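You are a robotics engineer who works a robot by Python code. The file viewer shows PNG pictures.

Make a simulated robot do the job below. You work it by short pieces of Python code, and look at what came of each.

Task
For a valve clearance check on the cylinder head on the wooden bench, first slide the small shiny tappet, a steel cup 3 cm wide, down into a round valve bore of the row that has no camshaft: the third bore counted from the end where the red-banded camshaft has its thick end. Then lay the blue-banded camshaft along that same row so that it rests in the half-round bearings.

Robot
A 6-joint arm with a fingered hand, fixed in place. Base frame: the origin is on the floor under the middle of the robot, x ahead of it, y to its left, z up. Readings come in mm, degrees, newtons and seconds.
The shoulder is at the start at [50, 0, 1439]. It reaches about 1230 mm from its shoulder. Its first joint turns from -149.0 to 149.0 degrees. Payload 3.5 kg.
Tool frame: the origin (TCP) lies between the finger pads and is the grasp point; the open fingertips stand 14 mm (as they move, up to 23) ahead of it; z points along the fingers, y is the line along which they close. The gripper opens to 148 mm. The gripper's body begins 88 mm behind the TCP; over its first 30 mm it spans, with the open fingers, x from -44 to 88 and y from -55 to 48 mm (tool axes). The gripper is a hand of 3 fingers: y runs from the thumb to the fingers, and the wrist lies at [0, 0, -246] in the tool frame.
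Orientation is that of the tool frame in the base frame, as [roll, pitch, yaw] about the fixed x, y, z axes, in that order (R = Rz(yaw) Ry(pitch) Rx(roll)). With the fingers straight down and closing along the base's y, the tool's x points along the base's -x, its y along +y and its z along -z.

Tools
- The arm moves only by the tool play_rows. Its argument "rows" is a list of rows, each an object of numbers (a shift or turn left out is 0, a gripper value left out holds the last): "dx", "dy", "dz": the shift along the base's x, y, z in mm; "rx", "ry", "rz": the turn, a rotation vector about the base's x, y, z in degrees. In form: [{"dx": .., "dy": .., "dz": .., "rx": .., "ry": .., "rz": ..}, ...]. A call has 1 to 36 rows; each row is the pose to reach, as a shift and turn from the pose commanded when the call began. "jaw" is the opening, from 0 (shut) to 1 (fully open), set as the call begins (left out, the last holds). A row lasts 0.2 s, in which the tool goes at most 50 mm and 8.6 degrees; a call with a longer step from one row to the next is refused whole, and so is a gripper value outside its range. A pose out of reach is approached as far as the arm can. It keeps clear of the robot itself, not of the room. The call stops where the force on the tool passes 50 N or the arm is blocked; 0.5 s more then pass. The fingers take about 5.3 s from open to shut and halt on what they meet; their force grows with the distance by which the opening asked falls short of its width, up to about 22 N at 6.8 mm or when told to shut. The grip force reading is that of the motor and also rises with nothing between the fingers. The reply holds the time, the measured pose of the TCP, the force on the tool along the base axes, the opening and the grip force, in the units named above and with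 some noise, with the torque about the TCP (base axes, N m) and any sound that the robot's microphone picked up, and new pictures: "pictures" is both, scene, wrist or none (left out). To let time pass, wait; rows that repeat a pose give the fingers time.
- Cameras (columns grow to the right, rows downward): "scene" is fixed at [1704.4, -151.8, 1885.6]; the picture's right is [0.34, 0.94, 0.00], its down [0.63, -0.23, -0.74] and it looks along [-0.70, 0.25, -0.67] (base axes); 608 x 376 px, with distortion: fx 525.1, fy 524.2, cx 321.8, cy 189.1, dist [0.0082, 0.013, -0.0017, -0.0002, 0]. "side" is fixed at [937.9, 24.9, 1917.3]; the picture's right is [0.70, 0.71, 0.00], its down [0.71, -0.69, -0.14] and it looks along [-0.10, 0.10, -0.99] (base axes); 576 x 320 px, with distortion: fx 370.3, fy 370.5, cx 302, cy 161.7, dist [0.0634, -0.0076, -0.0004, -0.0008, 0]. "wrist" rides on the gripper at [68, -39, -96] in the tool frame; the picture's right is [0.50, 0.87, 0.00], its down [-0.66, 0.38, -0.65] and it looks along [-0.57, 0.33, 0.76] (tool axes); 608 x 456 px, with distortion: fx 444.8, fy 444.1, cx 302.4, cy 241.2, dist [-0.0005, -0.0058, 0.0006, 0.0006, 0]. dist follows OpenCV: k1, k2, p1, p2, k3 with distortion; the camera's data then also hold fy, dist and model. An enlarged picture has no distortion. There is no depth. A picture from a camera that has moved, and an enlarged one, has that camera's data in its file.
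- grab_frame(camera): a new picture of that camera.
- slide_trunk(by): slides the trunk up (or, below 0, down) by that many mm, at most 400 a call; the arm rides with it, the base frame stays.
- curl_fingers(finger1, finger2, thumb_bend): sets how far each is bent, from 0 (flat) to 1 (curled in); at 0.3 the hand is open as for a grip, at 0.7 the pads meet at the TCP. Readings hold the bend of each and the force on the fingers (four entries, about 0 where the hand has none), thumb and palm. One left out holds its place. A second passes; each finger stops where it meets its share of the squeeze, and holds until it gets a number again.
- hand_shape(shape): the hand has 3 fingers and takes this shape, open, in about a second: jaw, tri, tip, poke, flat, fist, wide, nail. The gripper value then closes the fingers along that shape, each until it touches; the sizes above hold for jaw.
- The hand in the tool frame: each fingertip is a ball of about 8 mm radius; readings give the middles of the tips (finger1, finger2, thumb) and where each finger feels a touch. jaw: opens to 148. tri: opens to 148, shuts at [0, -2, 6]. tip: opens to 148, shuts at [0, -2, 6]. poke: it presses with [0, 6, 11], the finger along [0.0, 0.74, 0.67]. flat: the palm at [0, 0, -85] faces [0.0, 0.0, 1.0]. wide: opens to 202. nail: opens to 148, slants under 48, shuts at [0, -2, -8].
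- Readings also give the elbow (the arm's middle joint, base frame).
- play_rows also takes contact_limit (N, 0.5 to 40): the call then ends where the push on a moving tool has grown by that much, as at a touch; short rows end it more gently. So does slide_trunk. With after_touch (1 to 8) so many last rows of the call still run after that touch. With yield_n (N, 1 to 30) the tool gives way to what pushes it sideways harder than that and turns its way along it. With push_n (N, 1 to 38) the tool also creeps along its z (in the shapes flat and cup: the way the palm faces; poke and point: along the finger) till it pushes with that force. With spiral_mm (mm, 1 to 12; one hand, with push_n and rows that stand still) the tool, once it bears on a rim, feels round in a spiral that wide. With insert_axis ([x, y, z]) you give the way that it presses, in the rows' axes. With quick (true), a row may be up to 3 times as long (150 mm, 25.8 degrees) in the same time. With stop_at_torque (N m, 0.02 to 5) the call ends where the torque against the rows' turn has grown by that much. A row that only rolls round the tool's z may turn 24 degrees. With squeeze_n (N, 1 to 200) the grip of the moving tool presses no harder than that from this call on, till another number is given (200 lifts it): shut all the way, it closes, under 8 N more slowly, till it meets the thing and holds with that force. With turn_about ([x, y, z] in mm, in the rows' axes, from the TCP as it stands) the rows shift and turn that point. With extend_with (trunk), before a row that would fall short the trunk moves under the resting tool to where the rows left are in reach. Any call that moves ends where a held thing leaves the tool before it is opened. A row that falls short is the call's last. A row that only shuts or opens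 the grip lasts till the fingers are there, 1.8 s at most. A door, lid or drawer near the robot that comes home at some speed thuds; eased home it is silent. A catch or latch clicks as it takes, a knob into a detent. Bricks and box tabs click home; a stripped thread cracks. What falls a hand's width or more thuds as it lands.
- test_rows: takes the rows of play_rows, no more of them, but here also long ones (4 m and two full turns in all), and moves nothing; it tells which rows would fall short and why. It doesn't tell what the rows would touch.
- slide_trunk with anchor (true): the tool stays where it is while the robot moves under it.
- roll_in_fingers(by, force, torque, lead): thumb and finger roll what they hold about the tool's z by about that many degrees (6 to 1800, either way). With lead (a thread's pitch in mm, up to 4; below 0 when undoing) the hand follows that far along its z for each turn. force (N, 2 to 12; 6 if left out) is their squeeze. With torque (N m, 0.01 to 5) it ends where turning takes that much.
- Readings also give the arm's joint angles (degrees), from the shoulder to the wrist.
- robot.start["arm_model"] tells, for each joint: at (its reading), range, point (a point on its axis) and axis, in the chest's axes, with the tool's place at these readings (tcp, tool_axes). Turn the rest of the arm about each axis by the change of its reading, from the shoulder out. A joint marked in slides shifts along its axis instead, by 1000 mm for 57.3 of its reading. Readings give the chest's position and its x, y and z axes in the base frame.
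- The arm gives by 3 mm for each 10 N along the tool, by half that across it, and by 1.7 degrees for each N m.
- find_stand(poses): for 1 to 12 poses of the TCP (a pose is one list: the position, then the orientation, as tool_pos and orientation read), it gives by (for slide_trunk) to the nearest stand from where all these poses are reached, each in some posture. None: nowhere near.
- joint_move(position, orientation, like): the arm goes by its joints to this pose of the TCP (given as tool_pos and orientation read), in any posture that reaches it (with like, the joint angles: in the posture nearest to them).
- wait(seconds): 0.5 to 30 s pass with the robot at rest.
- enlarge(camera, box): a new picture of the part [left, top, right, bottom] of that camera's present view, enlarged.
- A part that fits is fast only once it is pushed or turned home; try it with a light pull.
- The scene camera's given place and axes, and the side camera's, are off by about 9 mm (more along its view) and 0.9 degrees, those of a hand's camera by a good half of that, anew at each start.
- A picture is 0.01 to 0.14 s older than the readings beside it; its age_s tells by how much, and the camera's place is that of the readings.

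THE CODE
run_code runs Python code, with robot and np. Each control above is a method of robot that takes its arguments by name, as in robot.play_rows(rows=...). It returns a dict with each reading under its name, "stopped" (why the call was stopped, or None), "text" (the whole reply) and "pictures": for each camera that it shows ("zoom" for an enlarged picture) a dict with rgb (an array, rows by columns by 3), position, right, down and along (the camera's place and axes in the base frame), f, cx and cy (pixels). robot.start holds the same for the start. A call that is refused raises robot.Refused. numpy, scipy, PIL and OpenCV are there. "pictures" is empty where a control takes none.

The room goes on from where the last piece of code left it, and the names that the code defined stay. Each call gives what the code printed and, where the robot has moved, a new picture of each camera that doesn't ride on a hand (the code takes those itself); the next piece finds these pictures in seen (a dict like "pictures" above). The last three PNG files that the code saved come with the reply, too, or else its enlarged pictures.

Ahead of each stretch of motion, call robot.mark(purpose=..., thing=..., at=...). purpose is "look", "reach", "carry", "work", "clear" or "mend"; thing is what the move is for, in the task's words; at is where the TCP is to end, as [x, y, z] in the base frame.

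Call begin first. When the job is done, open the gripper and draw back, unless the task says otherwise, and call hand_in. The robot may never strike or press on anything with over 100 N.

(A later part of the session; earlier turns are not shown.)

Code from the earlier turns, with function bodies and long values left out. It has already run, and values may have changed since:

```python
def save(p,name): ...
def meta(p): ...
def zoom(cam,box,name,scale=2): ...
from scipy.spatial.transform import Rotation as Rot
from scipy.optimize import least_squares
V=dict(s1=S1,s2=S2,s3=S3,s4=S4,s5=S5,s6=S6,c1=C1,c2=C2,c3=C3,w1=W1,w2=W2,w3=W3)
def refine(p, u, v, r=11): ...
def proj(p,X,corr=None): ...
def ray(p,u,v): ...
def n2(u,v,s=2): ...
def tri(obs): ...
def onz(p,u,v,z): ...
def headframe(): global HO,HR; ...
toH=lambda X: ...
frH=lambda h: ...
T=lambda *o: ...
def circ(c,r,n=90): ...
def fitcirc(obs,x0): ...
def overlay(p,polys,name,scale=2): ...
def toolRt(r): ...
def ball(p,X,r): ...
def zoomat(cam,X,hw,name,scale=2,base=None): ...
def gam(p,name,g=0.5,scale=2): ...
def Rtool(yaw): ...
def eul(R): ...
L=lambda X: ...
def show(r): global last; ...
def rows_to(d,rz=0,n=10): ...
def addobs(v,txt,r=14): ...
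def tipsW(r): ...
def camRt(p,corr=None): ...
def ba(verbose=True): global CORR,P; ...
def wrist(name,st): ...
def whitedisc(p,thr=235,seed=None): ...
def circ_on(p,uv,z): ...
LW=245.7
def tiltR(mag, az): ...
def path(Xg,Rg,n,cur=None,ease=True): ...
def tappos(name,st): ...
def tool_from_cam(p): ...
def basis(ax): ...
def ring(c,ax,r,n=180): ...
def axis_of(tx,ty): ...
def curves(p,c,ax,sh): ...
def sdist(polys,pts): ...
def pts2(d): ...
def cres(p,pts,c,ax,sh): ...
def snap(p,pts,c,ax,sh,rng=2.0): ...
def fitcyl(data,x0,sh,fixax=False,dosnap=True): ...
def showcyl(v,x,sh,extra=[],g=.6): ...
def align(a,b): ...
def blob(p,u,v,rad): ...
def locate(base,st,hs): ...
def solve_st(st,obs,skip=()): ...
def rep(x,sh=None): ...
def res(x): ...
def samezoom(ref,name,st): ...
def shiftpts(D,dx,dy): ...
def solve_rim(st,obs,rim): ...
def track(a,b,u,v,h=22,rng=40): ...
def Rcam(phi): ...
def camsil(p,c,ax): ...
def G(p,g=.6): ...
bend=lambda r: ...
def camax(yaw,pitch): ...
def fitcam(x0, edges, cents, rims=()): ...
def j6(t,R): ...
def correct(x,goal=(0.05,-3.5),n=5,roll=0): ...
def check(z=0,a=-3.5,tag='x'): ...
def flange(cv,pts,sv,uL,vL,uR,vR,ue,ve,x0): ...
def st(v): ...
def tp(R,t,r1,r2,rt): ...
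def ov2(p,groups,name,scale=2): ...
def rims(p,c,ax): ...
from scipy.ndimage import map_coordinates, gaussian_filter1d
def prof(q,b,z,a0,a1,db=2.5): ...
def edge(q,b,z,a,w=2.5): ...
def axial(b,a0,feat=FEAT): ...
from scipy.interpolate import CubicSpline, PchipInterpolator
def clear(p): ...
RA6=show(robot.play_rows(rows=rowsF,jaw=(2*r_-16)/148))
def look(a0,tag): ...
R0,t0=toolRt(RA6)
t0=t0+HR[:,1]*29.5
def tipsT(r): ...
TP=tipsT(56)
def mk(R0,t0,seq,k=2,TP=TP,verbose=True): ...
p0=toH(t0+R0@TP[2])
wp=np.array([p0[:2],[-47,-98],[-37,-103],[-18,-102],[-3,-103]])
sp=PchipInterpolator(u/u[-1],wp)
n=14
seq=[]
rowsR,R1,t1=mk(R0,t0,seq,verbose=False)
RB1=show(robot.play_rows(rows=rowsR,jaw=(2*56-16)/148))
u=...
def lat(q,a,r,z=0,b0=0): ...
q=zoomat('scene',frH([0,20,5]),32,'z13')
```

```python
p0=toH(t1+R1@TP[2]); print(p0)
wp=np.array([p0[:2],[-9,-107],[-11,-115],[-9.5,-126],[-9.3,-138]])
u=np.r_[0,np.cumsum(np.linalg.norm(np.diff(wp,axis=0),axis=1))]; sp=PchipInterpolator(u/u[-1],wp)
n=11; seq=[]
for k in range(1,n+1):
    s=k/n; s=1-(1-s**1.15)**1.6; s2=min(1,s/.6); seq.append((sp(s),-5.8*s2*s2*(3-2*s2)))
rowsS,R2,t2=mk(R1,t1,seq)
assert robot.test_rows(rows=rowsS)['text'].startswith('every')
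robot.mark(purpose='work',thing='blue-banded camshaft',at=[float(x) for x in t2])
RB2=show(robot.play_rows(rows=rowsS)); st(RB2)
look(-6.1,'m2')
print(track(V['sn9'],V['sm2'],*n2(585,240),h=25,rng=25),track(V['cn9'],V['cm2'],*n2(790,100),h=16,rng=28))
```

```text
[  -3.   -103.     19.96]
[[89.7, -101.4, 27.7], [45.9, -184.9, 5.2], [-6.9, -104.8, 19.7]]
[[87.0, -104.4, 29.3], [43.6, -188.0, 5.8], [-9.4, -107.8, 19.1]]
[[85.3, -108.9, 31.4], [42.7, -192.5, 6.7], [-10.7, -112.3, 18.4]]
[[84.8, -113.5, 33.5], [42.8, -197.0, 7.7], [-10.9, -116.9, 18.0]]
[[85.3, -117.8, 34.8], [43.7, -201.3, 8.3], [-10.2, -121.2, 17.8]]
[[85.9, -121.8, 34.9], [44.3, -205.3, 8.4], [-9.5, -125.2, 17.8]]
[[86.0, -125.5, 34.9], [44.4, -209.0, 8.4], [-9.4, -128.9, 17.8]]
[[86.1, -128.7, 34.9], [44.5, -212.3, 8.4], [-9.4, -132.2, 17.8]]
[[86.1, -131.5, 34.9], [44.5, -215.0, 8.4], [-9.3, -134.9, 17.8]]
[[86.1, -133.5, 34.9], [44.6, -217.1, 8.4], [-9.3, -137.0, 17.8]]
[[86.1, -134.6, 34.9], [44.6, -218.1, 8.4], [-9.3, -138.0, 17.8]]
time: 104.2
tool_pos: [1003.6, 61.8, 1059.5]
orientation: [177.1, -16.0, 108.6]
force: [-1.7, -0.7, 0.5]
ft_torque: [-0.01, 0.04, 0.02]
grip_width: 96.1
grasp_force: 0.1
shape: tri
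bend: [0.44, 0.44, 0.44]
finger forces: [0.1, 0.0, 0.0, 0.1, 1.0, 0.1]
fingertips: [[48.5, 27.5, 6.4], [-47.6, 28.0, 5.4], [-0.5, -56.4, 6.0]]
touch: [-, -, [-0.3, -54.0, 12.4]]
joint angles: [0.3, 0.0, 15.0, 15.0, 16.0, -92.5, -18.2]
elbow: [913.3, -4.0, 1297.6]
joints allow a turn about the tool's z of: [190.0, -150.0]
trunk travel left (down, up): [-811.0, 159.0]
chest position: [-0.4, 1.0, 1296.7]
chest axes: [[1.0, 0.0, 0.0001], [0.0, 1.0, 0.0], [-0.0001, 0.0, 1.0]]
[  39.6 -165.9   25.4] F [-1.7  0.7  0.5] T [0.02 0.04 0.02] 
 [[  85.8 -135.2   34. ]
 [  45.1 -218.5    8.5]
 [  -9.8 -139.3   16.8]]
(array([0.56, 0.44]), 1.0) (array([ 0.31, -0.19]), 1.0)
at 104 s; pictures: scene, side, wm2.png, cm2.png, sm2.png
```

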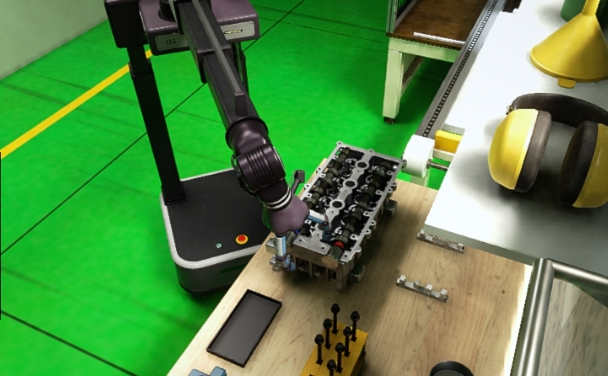

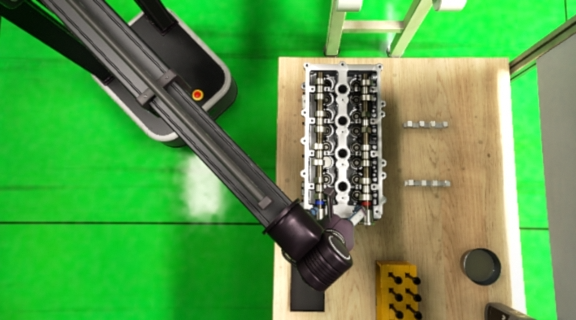

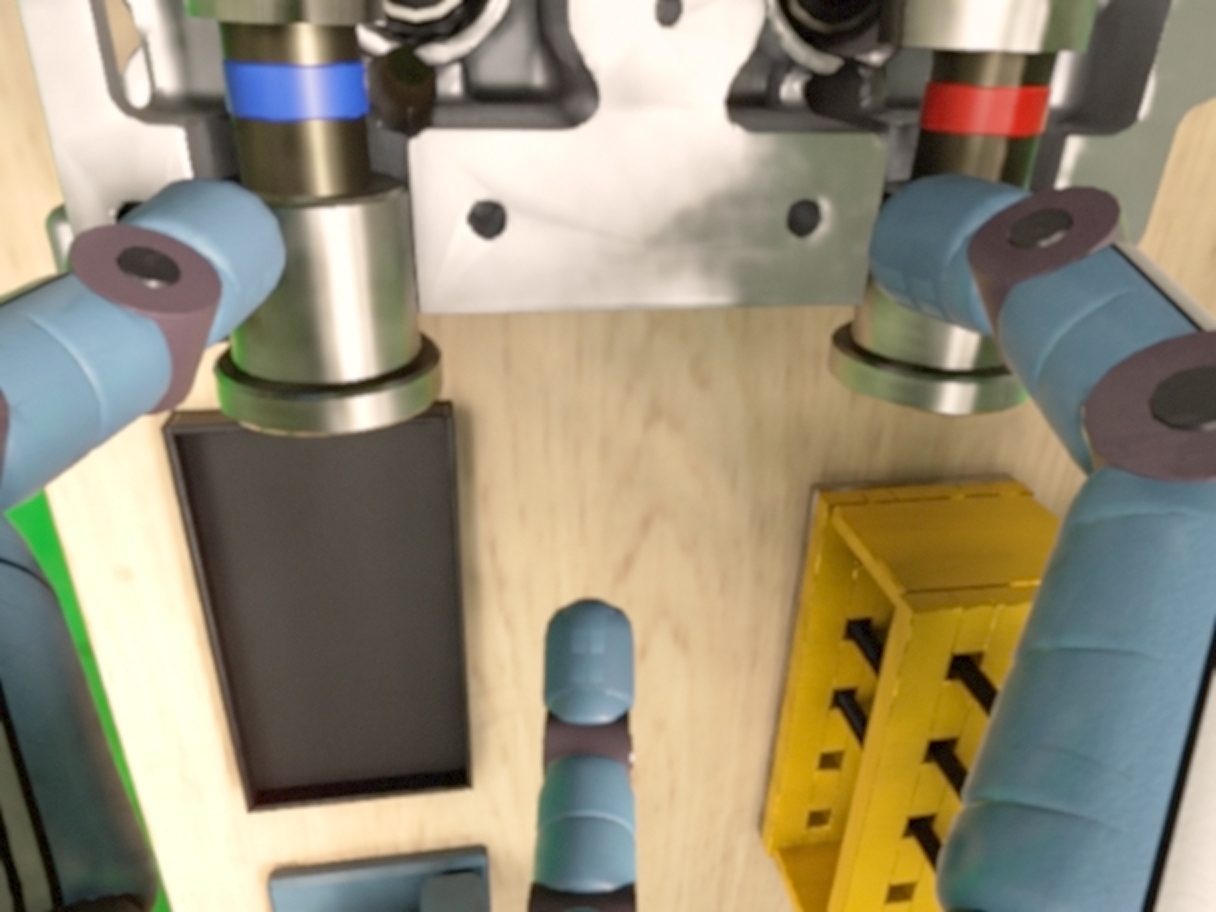

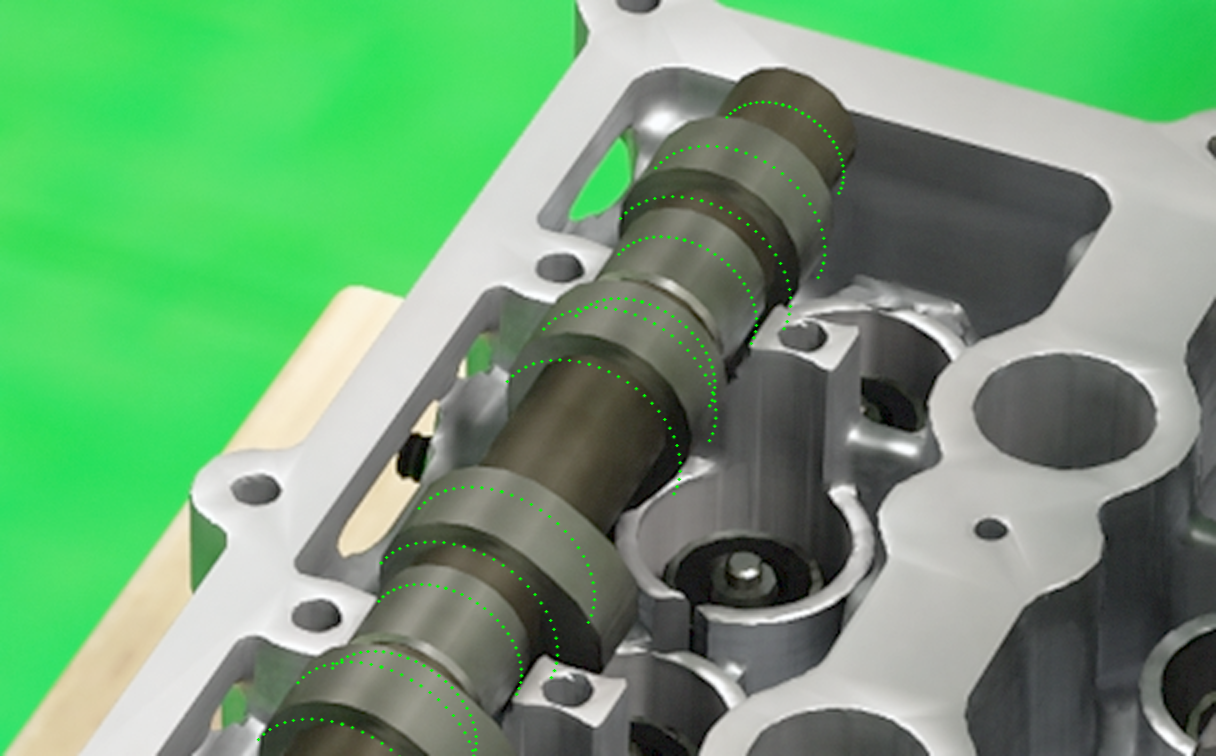

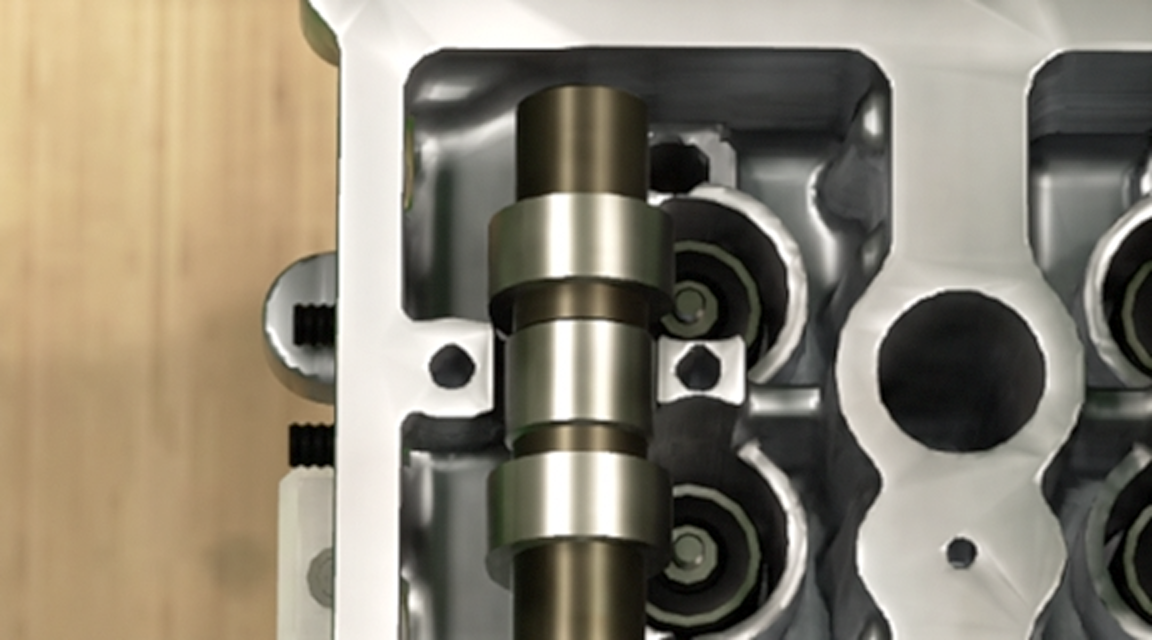

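```python
d=HR@[1,-24,0]; t3=t2+d
robot.mark(purpose='work',thing='blue-banded camshaft',at=[float(x) for x in t3])
RB3=show(robot.play_rows(rows=rows_to(d,0,8))); st(RB3)
look(-6.1,'m3')
print(track(V['sm2'],V['sm3'],*n2(585,240),h=25,rng=35),track(V['cm2'],V['cm3'],*n2(790,100),h=16,rng=32))
```

```text
time: 106.3
tool_pos: [1018.9, 47.8, 1060.9]
orientation: [177.6, -16.1, 108.3]
force: [-3.0, 2.9, 4.3]
ft_torque: [-0.07, 0.28, -0.2]
grip_width: 96.2
grasp_force: 0.1
shape: tri
bend: [0.44, 0.44, 0.44]
finger forces: [0.0, 0.0, 0.1, 0.0, 6.6, 0.0]
fingertips: [[48.5, 27.5, 6.4], [-47.6, 28.0, 5.4], [-0.3, -57.9, 5.6]]
touch: [-, -, [-2.6, -53.7, 9.0]]
joint angles: [1.2, 0.0, 15.5, 15.5, 16.1, -93.1, -18.6]
elbow: [932.5, -17.8, 1295.0]
joints allow a turn about the tool's z of: [190.0, -150.0]
trunk travel left (down, up): [-811.0, 159.0]
chest position: [-1.8, 0.9, 1295.6]
chest axes: [[1.0, 0.0002, 0.0008], [-0.0002, 1.0, -0.0002], [-0.0008, 0.0002, 1.0]]
[  40.5 -186.6   26.8] F [-0.1  4.2  4.3] T [ 0.15  0.25 -0.2 ] 
 [[  86.9 -156.1   35.2]
 [  45.7 -239.1    9.5]
 [ -10.1 -159.1   19. ]]
(array([-0.31,  4.44]), 1.0) (array([-2.31,  2.81]), 1.0)
at 106 s; pictures: scene, side, wm3.png, cm3.png, sm3.png
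```

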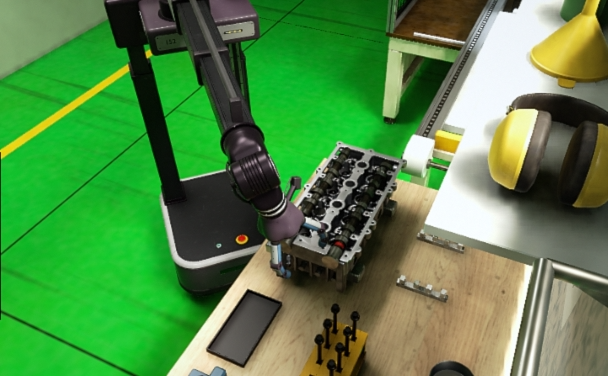

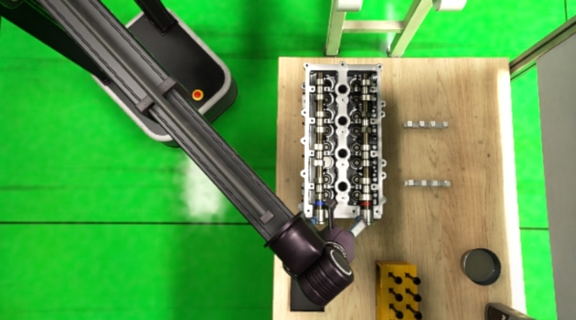

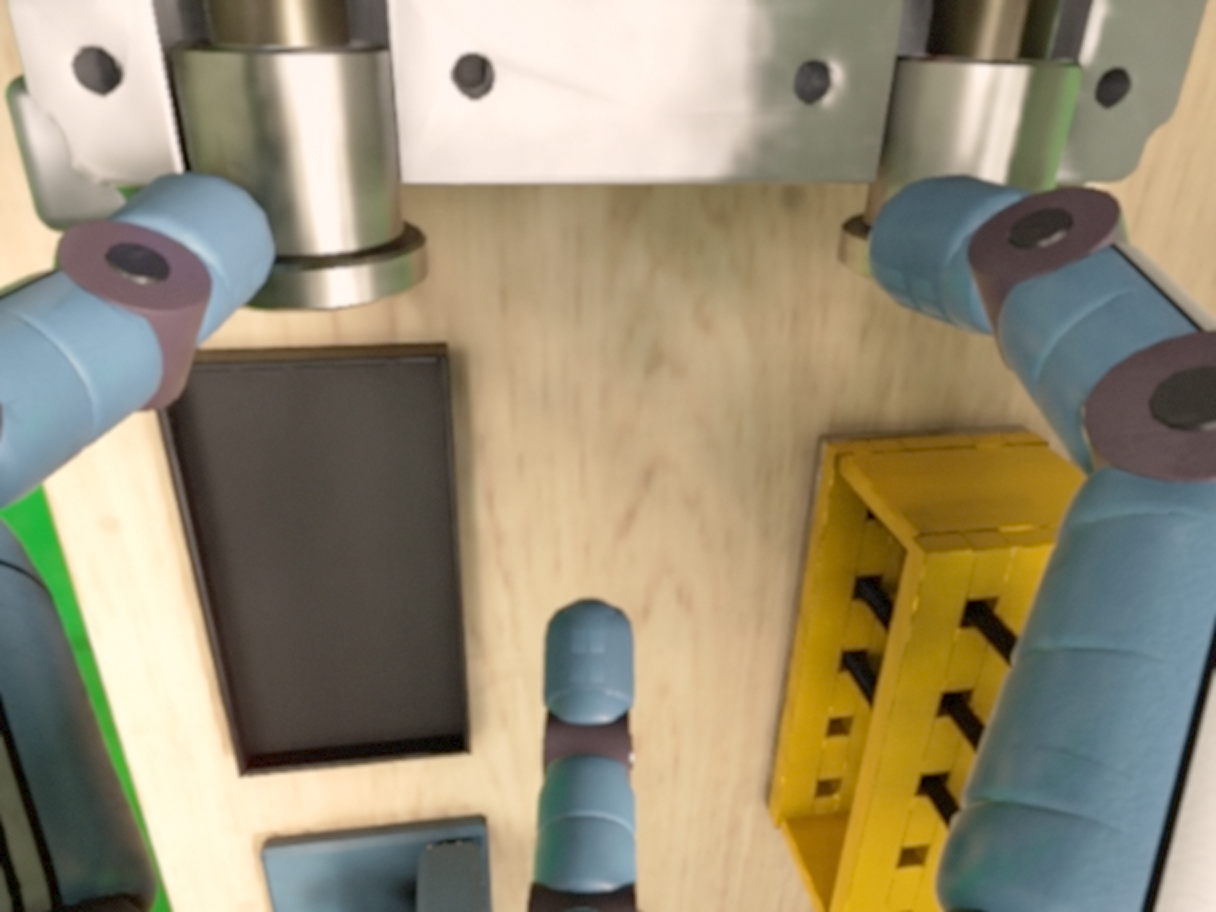

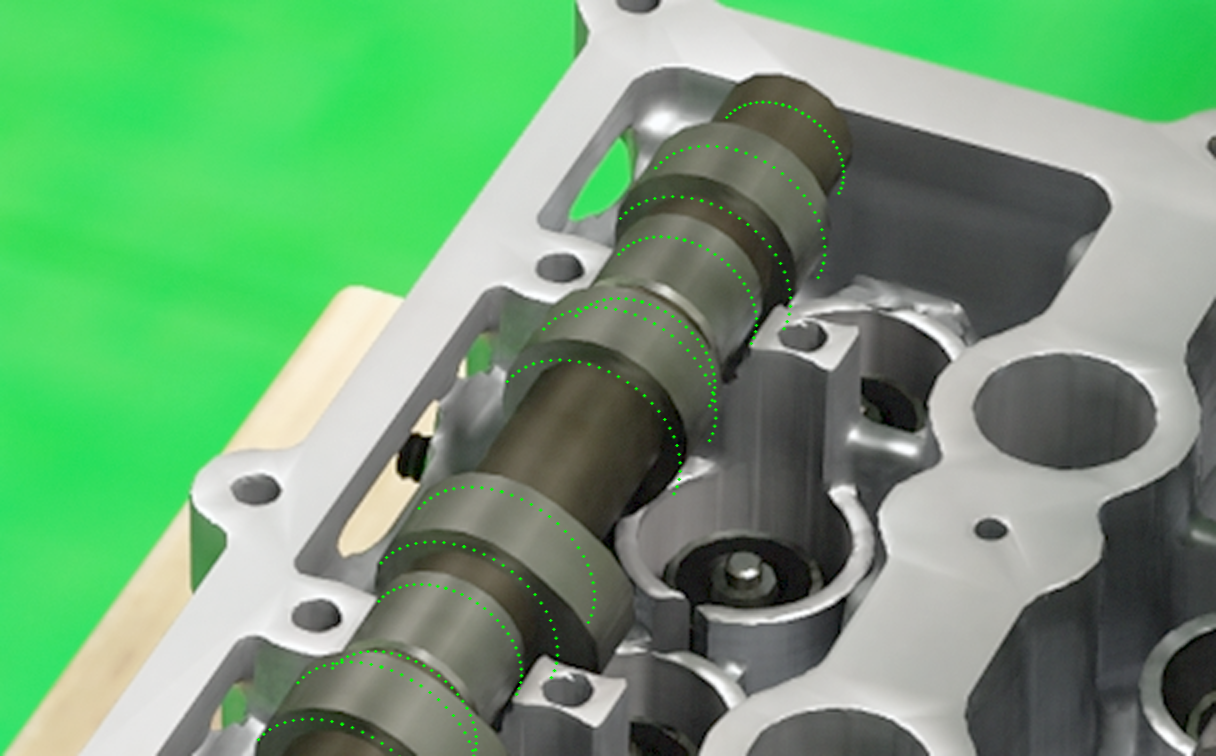

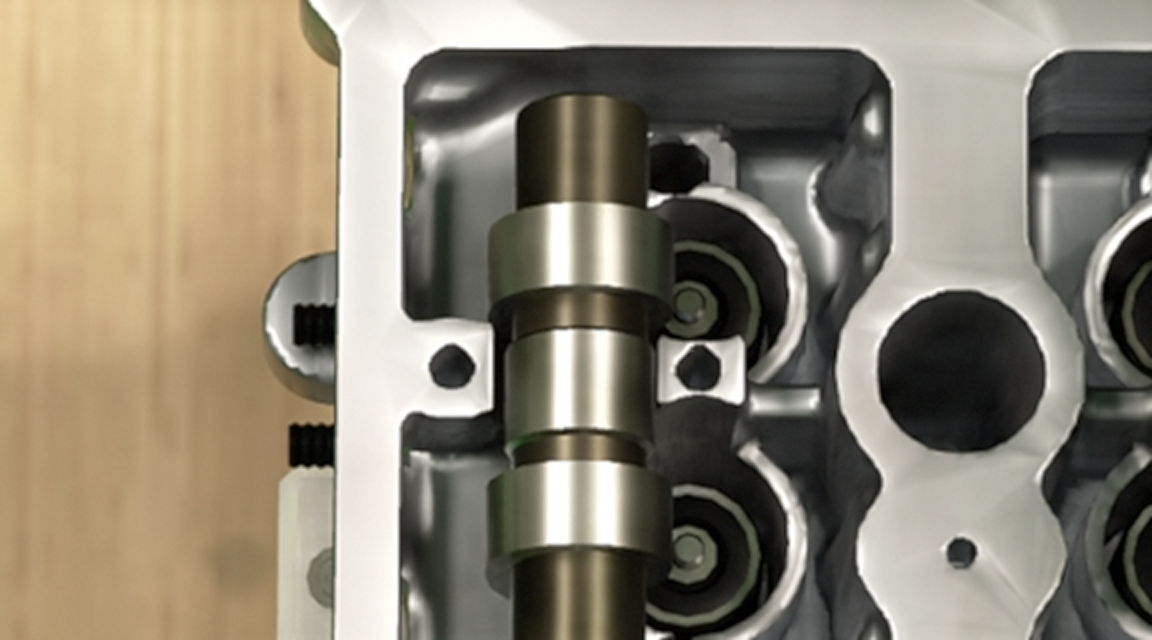

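```python
d=HR@[0,-3.2,0]; t4=t3+d
robot.mark(purpose='work',thing='blue-banded camshaft',at=[float(x) for x in t4])
RB4=show(robot.play_rows(rows=rows_to(d,0,3))); st(RB4)
look(-8,'m4')
print(track(V['sm3'],V['sm4'],*n2(585,240),h=25,rng=35),track(V['cm3'],V['cm4'],*n2(790,100),h=16,rng=32))
```

```text
time: 107.2
tool_pos: [1020.3, 48.1, 1062.6]
orientation: [177.9, -16.3, 108.1]
force: [-7.6, 2.4, 5.4]
ft_torque: [-0.06, 0.38, -0.22]
grip_width: 95.9
grasp_force: 0.1
shape: tri
bend: [0.44, 0.44, 0.44]
finger forces: [0.1, 0.0, 0.0, 0.0, 8.5, 0.0]
fingertips: [[48.5, 27.5, 6.4], [-47.6, 28.0, 5.4], [-0.3, -57.9, 5.6]]
touch: [-, -, [-2.1, -54.4, 10.4]]
joint angles: [1.3, 0.0, 15.6, 15.6, 16.1, -93.4, -18.6]
elbow: [934.5, -18.8, 1299.3]
joints allow a turn about the tool's z of: [190.0, -150.0]
trunk travel left (down, up): [-811.0, 159.0]
chest position: [-2.1, 1.0, 1295.6]
chest axes: [[1.0, 0.0001, 0.0011], [-0.0001, 1.0, -0.0003], [-0.0011, 0.0003, 1.0]]
[  41.7 -187.4   28.5] F [-3.7  7.1  5.4] T [ 0.23  0.31 -0.22] 
 [[  88.1 -157.    36.9]
 [  46.8 -239.8   10.9]
 [  -8.9 -159.7   21. ]]
(array([ 0.19, -0.19]), 1.0) (array([-0.31, -0.44]), 1.0)
at 107 s; pictures: scene, side, wm4.png, cm4.png, sm4.png
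```

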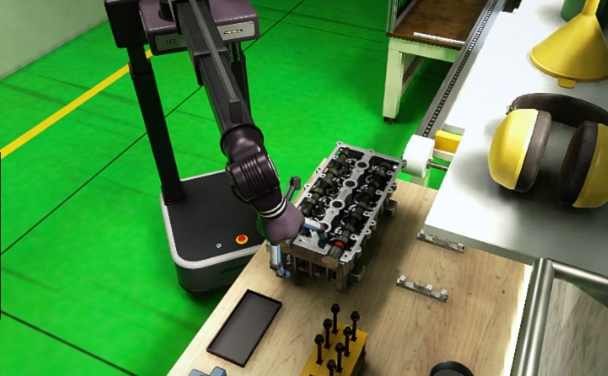

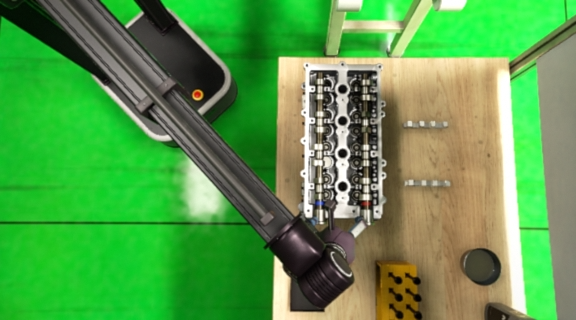

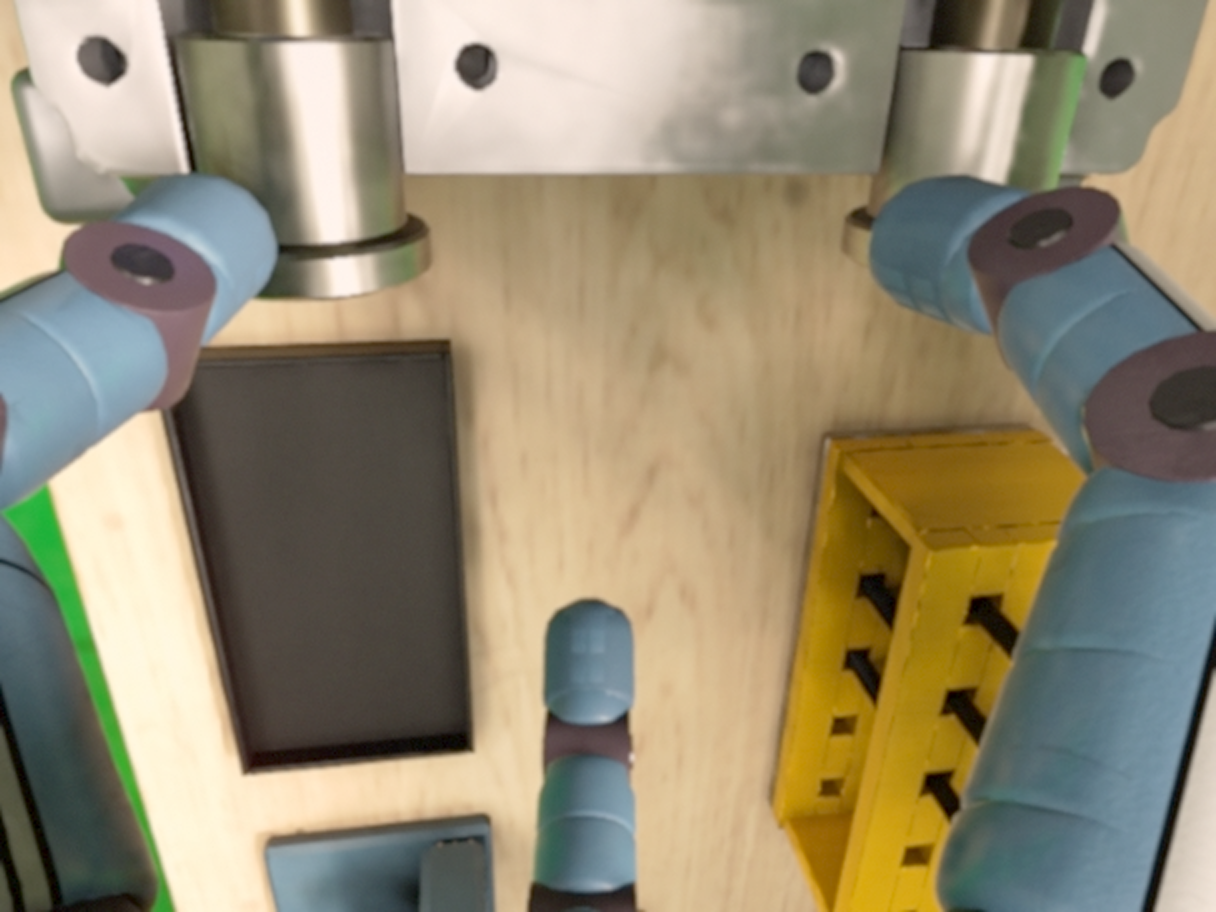

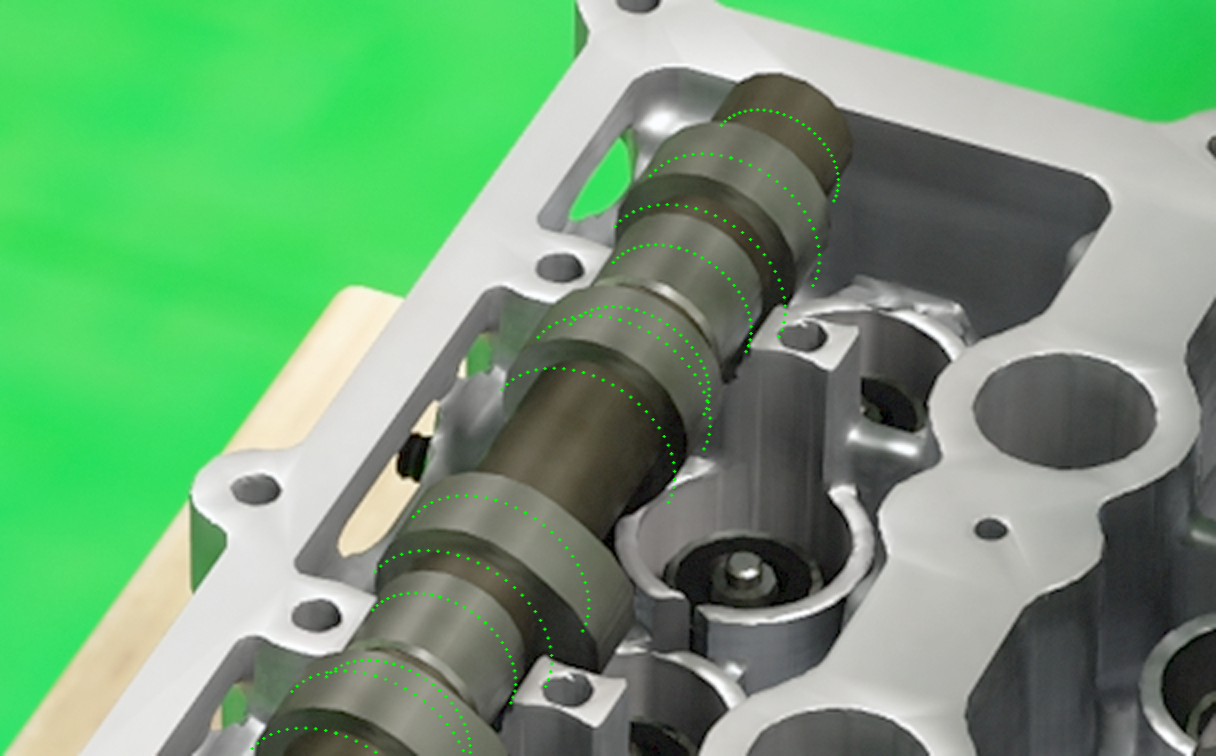

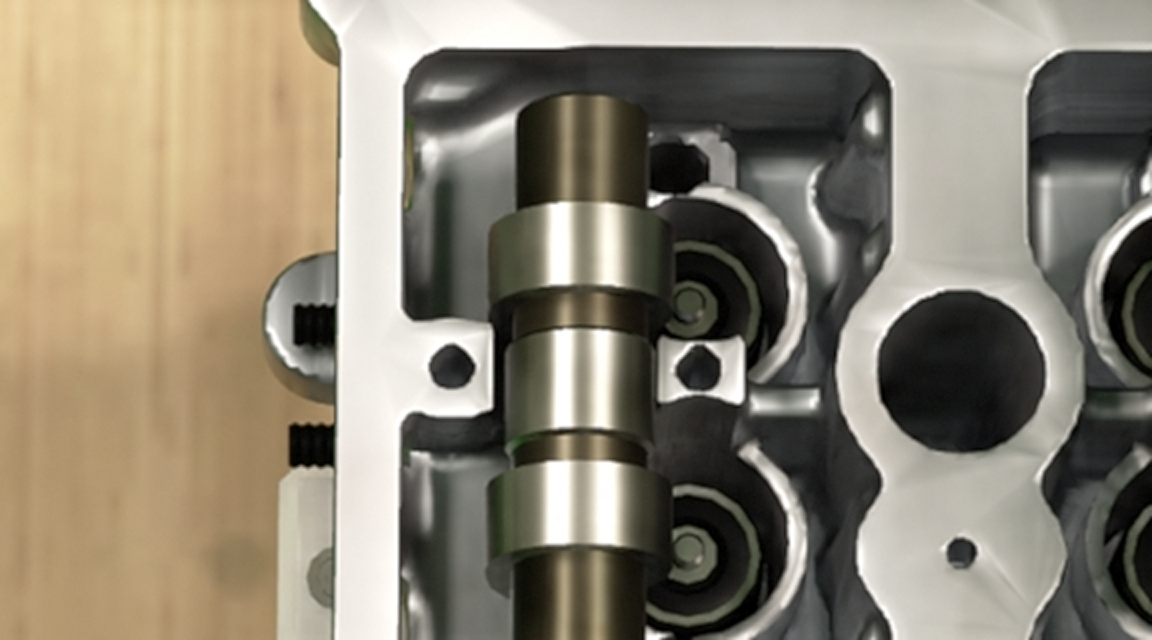

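```python
for k,v in V.items():
    try:
        X=frH([0,20,-13]); u=proj(v,X); h,w=v['rgb'].shape[:2]; D=(X-np.array(v['position']))@np.array(v['along'])
        if D>0 and 0<u[0]<w and 0<u[1]<h and v['f']/D>1.7: print(k,v['cam'],np.round(u),round(v['f']/D,2),np.round(toH(np.array(v['position']))),end=' ; ')
    except Exception as e: pass
gam(V['s3'],'z1.png',.7)
q=zoomat('side',frH([55,-40,5]),45,'z14'); gam(q,'z14.png',.8)
q=zoomat('scene',frH([10,-10,0]),40,'z15'); gam(q,'z15.png',.5)
```

```text
s2 side [177. 158.] 1.81 [ -33. -146.  883.] ; c2 scene [154. 256.] 1.75 [ 385. -812.  851.] ; w1 wrist [441. 131.] 2.78 [-208.  189.  255.] ; w2 wrist [193. 177.] 2.78 [-208.  189.  255.] ; s7 side [247.  57.] 2.51 [ -33. -146.  883.] ; c4 scene [307.  88.] 2.62 [ 385. -812.  851.] ; w4 wrist [386. 167.] 7.33 [-208.  189.  255.] ; wa1 wrist [575. 290.] 2.53 [ -91. -307.  256.] ; wa2 wrist [306.  96.] 2.53 [ -91. -307.  256.] ; wi wrist [392. 154.] 2.57 [-44. -87. 126.] ; wi1 wrist [508. 204.] 5.17 [-44. -87. 126.] ; c18 scene [304. 153.] 2.64 [ 385. -812.  851.] ; wj wrist [398. 201.] 2.86 [-45. -86.  99.] ; c19 scene [304. 133.] 2.64 [ 385. -812.  851.] ; wk wrist [404. 213.] 2.98 [-43. -86.  90.] ; c20 scene [304. 133.] 2.64 [ 385. -812.  851.] ; wl wrist [402. 215.] 2.96 [-45. -87.  91.] ; c21 scene [304. 133.] 2.64 [ 385. -812.  851.] ; wn2 wrist [357. 166.] 3.34 [ -4.  63. 117.] ; c22 scene [304. 133.] 2.64 [ 385. -812.  851.] ; wv wrist [371. 126.] 2.79 [  6.  58. 150.] ; c37 scene [386. 136.] 1.81 [ 385. -812.  851.] ; ww wrist [369. 144.] 3.1 [ -0.  55. 132.] ; c38 scene [385. 109.] 1.81 [ 385. -812.  851.] ; wx wrist [360. 149.] 3.3 [  1.  54. 123.] ; cx scene [341.  65.] 1.81 [ 385. -812.  851.] ; wy wrist [363. 146.] 3.25 [  1.  54. 125.] ; cy scene [341.  65.]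 1.81 [ 385. -812.  851.] ; wz wrist [361. 154.] 3.32 [ -1.  56. 120.] ; cz scene [341.  65.] 1.81 [ 385. -812.  851.] ; wz2 wrist [377. 240.] 11.15 [ -1.  56. 120.] ; waa wrist [353. 155.] 3.37 [ -1.  61. 117.] ; caa scene [341.  65.] 1.81 [ 385. -812.  851.] ; wn1 wrist [353. 155.] 3.37 [ -1.  61. 117.] ; cn1 scene [341.  65.] 1.81 [ 385. -812.  851.] ; z2 scene [398. 103.] 3.96 [ 385. -812.  851.] ; cn2 scene [341.  65.] 1.81 [ 385. -812.  851.] ; wn3 wrist [349. 158.] 3.44 [  1.  63. 113.] ; cn3 scene [341.  65.] 1.81 [ 385. -812.  851.] ; z4 scene [105. 348.] 2.11 [ 385. -812.  851.] ; z5 side [264. 136.] 3.91 [ -33. -146.  883.] ; z1 wrist [324. 126.] 7.42 [  1.  63. 113.] ; wn4 wrist [381. 131.] 2.82 [  2.  62. 147.] ; cn4 scene [341.  65.] 1.81 [ 385. -812.  851.] ; z7 scene [398. 103.] 3.96 [ 385. -812.  851.] ; cn5 scene [341.  65.] 1.81 [ 385. -812.  851.] ; cm1 scene [341.  65.] 1.81 [ 385. -812.  851.] ; z13 scene [304. 240.] 3.96 [ 385. -812.  851.] ;
at 107 s; pictures: z1.png, z14.png, z15.png
```

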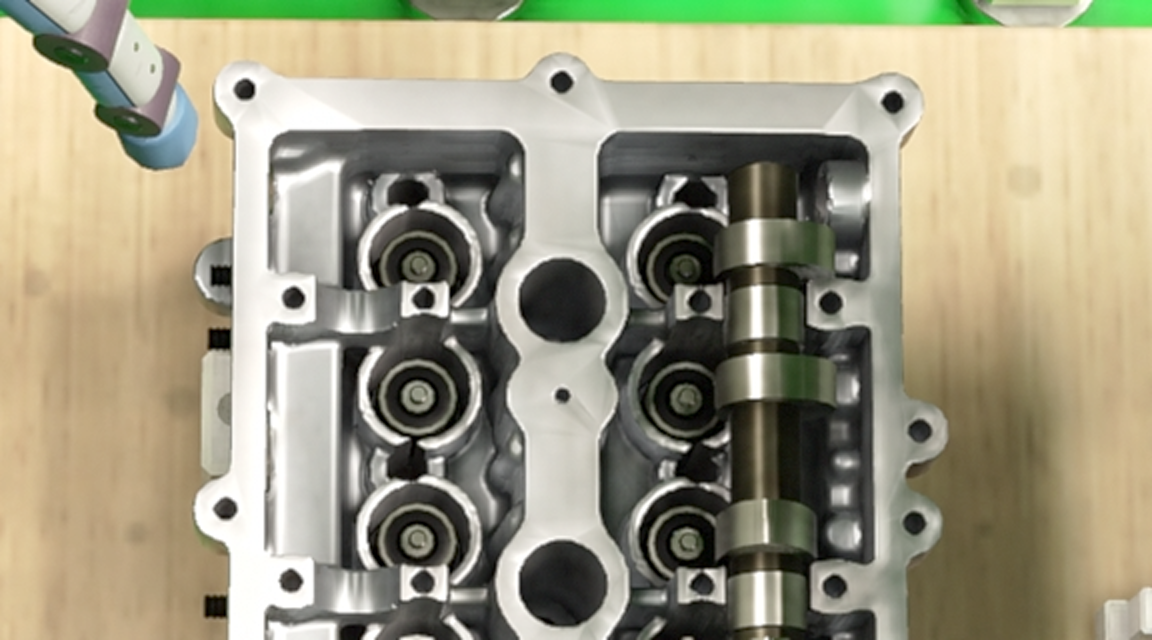

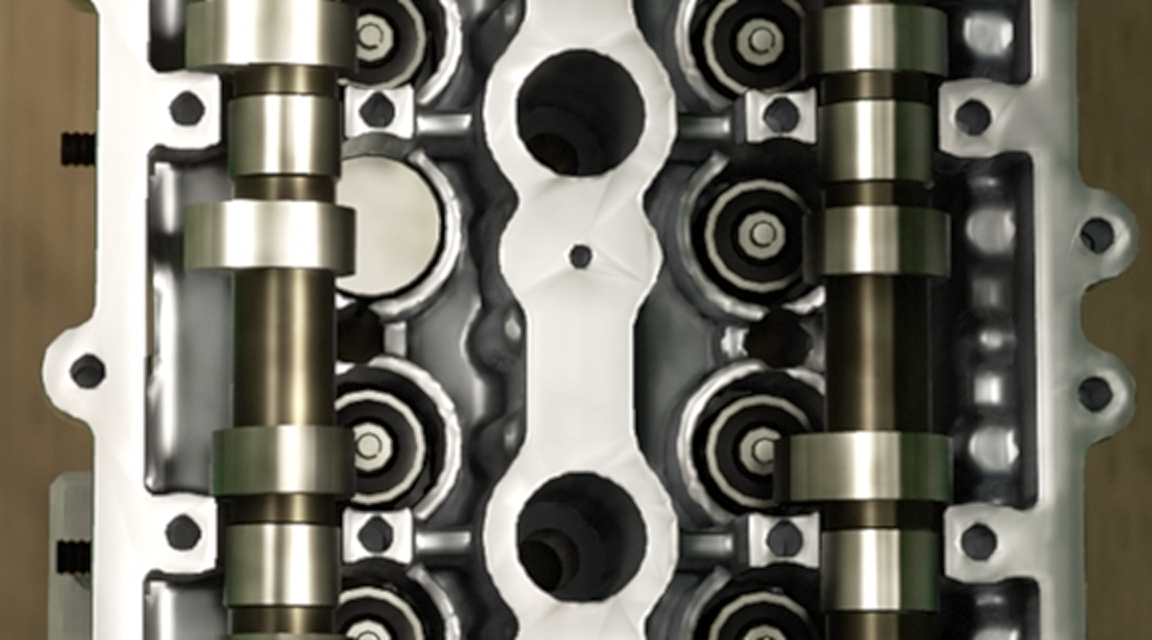

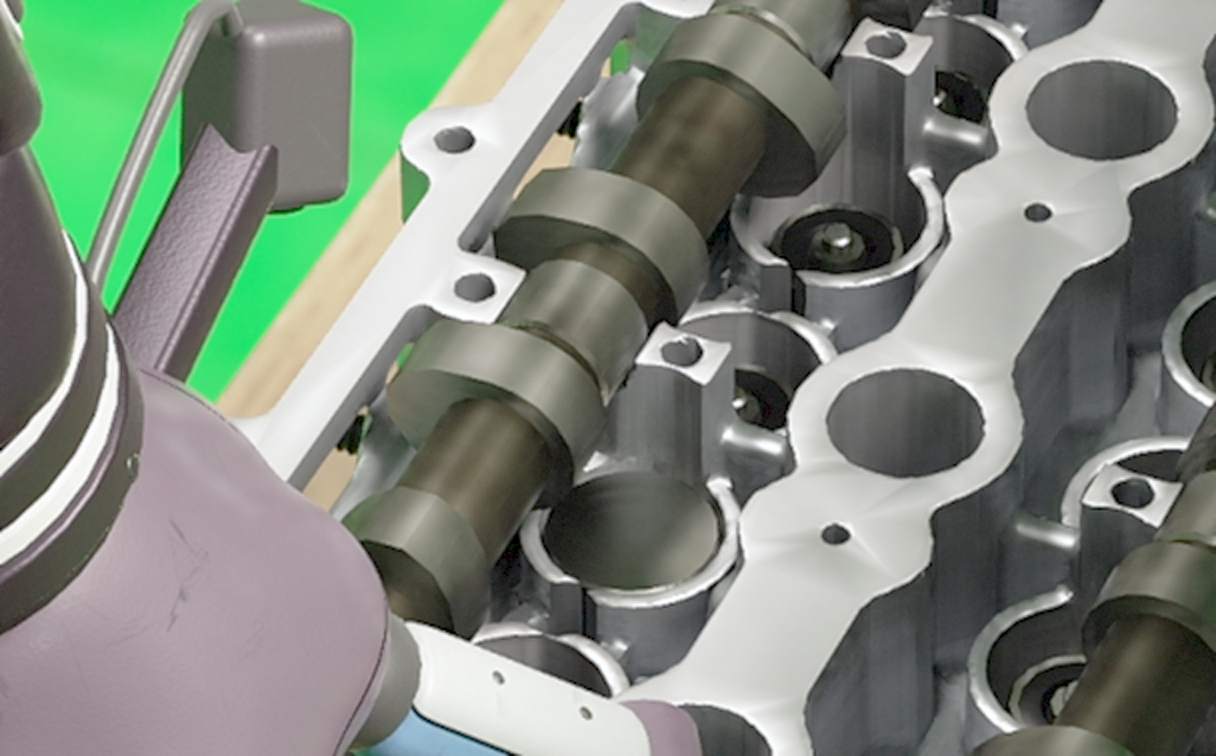

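```python
from scipy.optimize import brentq
Rc_,tc_=R2,t4   # commanded pose
def ori(phi,lean,yaw=-28): return Rot.from_rotvec(HR[:,1]*np.radians(phi)).as_matrix()@Rot.from_rotvec(HR[:,0]*np.radians(lean)).as_matrix()@Rot.from_rotvec([0,0,np.radians(yaw)]).as_matrix()@Rcam(0)
s=least_squares(lambda x:Rot.from_matrix(ori(*x)@Rc_.T).as_rotvec(),[-10,13,-28]); PH0,LE0,YW0=s.x; print(s.x)
def plan(Rc_,tc_,pts,phis,k=2,TP=TP):
    rows=[]; wz=tc_[2]-LW*Rc_[2,2]
    for (b,a,z),ph in zip(pts,phis):
        f=lambda le:(lambda Rk:wz+LW*Rk[2,2]+(Rk@TP[k])[2]-HO[2]-z)(ori(ph,le,YW0))
        le=brentq(f,-5,25) if f(-5)<0 else -5
        Rk=ori(ph,le,YW0); X=frH([b,a,0])-Rk@TP[k]; X[2]=wz+LW*Rk[2,2]; d=X-tc_; g=np.degrees(Rot.from_matrix(Rk@Rc_.T).as_rotvec())
        rows.append(dict(dx=float(d[0]),dy=float(d[1]),dz=float(d[2]),rx=float(g[0]),ry=float(g[1]),rz=float(g[2])))
        tips=[toH(X+Rk@v) for v in TP]
        print(round(le,1),np.round(tips,1).tolist(),'f1-red',round(np.hypot(tips[0][0]-111.6,tips[0][2]+.8)-22,1))
    return rows,Rk,X
arc=lambda al,r:(0.6+r*np.sin(np.radians(al)),r*np.cos(np.radians(al)))
print(toH(tc_+Rc_@TP[2]))
pts=[(-10,-161,17.8),(-13,-152,17.8),(-16,-139,17.8),(-17.5,-125,17.8),(-17,-114,17.8),(-15,-108,17.8),(-11.5,-106,17.9)]
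for al,a in [(-25,-105),(-14,-104.2),(-3,-103.7),(8,-103.5),(19,-103.5),(29,-103.5),(37,-103.5),(42,-103.5)]:
    b,z=arc(al,20); pts.append((b,a,z))
phis=np.linspace(PH0,-12,len(pts)+1)[1:]
rowsQ,R5,t5=plan(Rc_,tc_,pts,phis)
print(robot.test_rows(rows=rowsQ)['text'])
```

```text
[ -9.66  12.91 -27.93]
[  -8.3  -165.2    17.84]
12.9 [[85.4, -157.6, 35.1], [43.9, -241.1, 8.5], [-10.0, -161.0, 17.8]] f1-red 22.5
12.9 [[82.3, -148.6, 35.4], [40.9, -232.1, 8.6], [-13.0, -152.0, 17.8]] f1-red 24.5
12.9 [[79.3, -135.6, 35.6], [37.9, -219.1, 8.8], [-16.0, -139.0, 17.8]] f1-red 26.7
12.9 [[77.7, -121.6, 35.9], [36.5, -205.1, 8.9], [-17.5, -125.0, 17.8]] f1-red 27.9
13.0 [[78.2, -110.6, 36.1], [37.0, -194.1, 9.0], [-17.0, -114.0, 17.8]] f1-red 27.8
13.0 [[80.1, -104.6, 36.4], [39.0, -188.1, 9.1], [-15.0, -108.0, 17.8]] f1-red 26.7
13.0 [[83.6, -102.6, 36.8], [42.6, -186.1, 9.3], [-11.5, -106.0, 17.9]] f1-red 24.9
13.2 [[87.2, -101.6, 37.3], [46.3, -185.0, 9.4], [-7.9, -105.0, 18.1]] f1-red 23.2
14.1 [[90.7, -100.8, 38.8], [50.2, -183.9, 9.6], [-4.2, -104.2, 19.4]] f1-red 22.8
14.5 [[94.5, -100.3, 39.7], [54.1, -183.3, 9.8], [-0.4, -103.7, 20.0]] f1-red 22.0
14.4 [[98.2, -100.1, 39.8], [57.9, -183.1, 10.0], [3.4, -103.5, 19.8]] f1-red 20.7
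13.8 [[101.9, -100.1, 39.1], [61.5, -183.3, 10.0], [7.1, -103.5, 18.9]] f1-red 19.1
12.8 [[105.1, -100.1, 37.9], [64.4, -183.7, 10.1], [10.3, -103.5, 17.5]] f1-red 17.2
11.6 [[107.4, -100.1, 36.6], [66.5, -184.0, 10.3], [12.6, -103.5, 16.0]] f1-red 15.6
10.8 [[108.7, -100.1, 35.7], [67.6, -184.2, 10.5], [14.0, -103.5, 14.9]] f1-red 14.6
every row is in reach
fingertips at the last pose, as now bent (base frame): [[1007.0, 157.0, 1070.0], [1037.0, 69.0, 1045.0], [941.0, 88.0, 1049.0]]
at 107 s; pictures: scene, side
```

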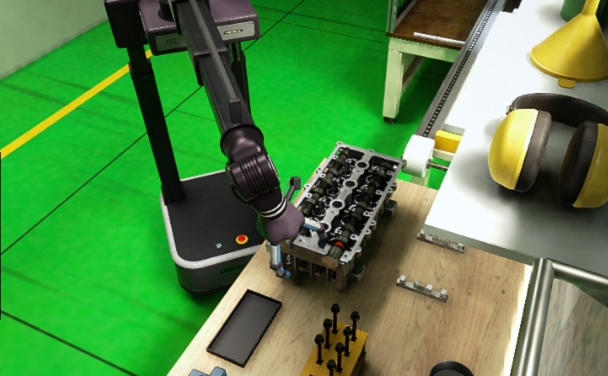

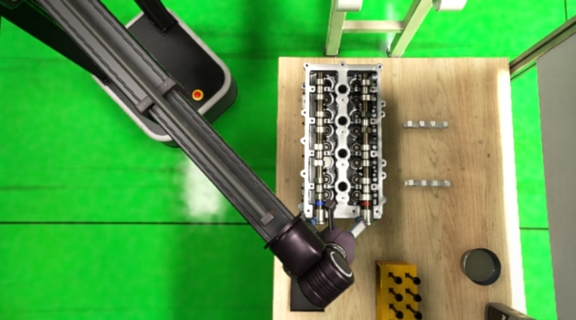

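```python
robot.mark(purpose='work',thing='blue-banded camshaft',at=[float(x) for x in t5])
RB5=show(robot.play_rows(rows=rowsQ,contact_limit=15)); st(RB5)
look(-5.5,'m5')
print(track(V['sm4'],V['sm5'],*n2(585,130),h=22,rng=35),track(V['cm4'],V['cm5'],*n2(790,100),h=16,rng=32))
```

```text
time: 111.9
tool_pos: [983.9, 91.9, 1063.4]
orientation: [178.0, -17.0, 109.4]
force: [-8.9, -6.1, 7.8]
ft_torque: [-0.19, 0.48, 0.17]
grip_width: 97.1
grasp_force: 0.1
shape: tri
bend: [0.44, 0.44, 0.43]
finger forces: [0.1, 0.1, 0.0, 0.0, 12.1, 0.0]
fingertips: [[48.5, 27.5, 6.4], [-47.6, 28.0, 5.4], [-0.3, -58.9, 5.5]]
touch: [-, -, [0.3, -55.9, 10.7]]
joint angles: [-1.3, 0.0, 14.7, 14.7, 16.8, -93.4, -17.4]
elbow: [901.1, 17.4, 1297.4]
joints allow a turn about the tool's z of: [190.0, -150.0]
trunk travel left (down, up): [-811.0, 159.0]
chest position: [-2.3, -1.1, 1295.6]
chest axes: [[1.0, 0.0007, 0.0015], [-0.0007, 1.0, 0.0007], [-0.0015, -0.0007, 1.0]]
stopped in row 15: the force on the tool changed by as much as was asked; the commanded pose now lies on the row's line, as far along as the tool got
[  46.9 -130.7   29.3] F [-10.6   2.    7.8] T [0.2  0.47 0.17] 
 [[  92.6  -99.4   38.3]
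 [  53.2 -182.8   11.2]
 [  -5.2 -103.7   22. ]]
(array([ 0.06, -0.06]), 1.0) (array([-0.44, -0.31]), 1.0)
at 112 s; pictures: scene, side, wm5.png, cm5.png, sm5.png
```

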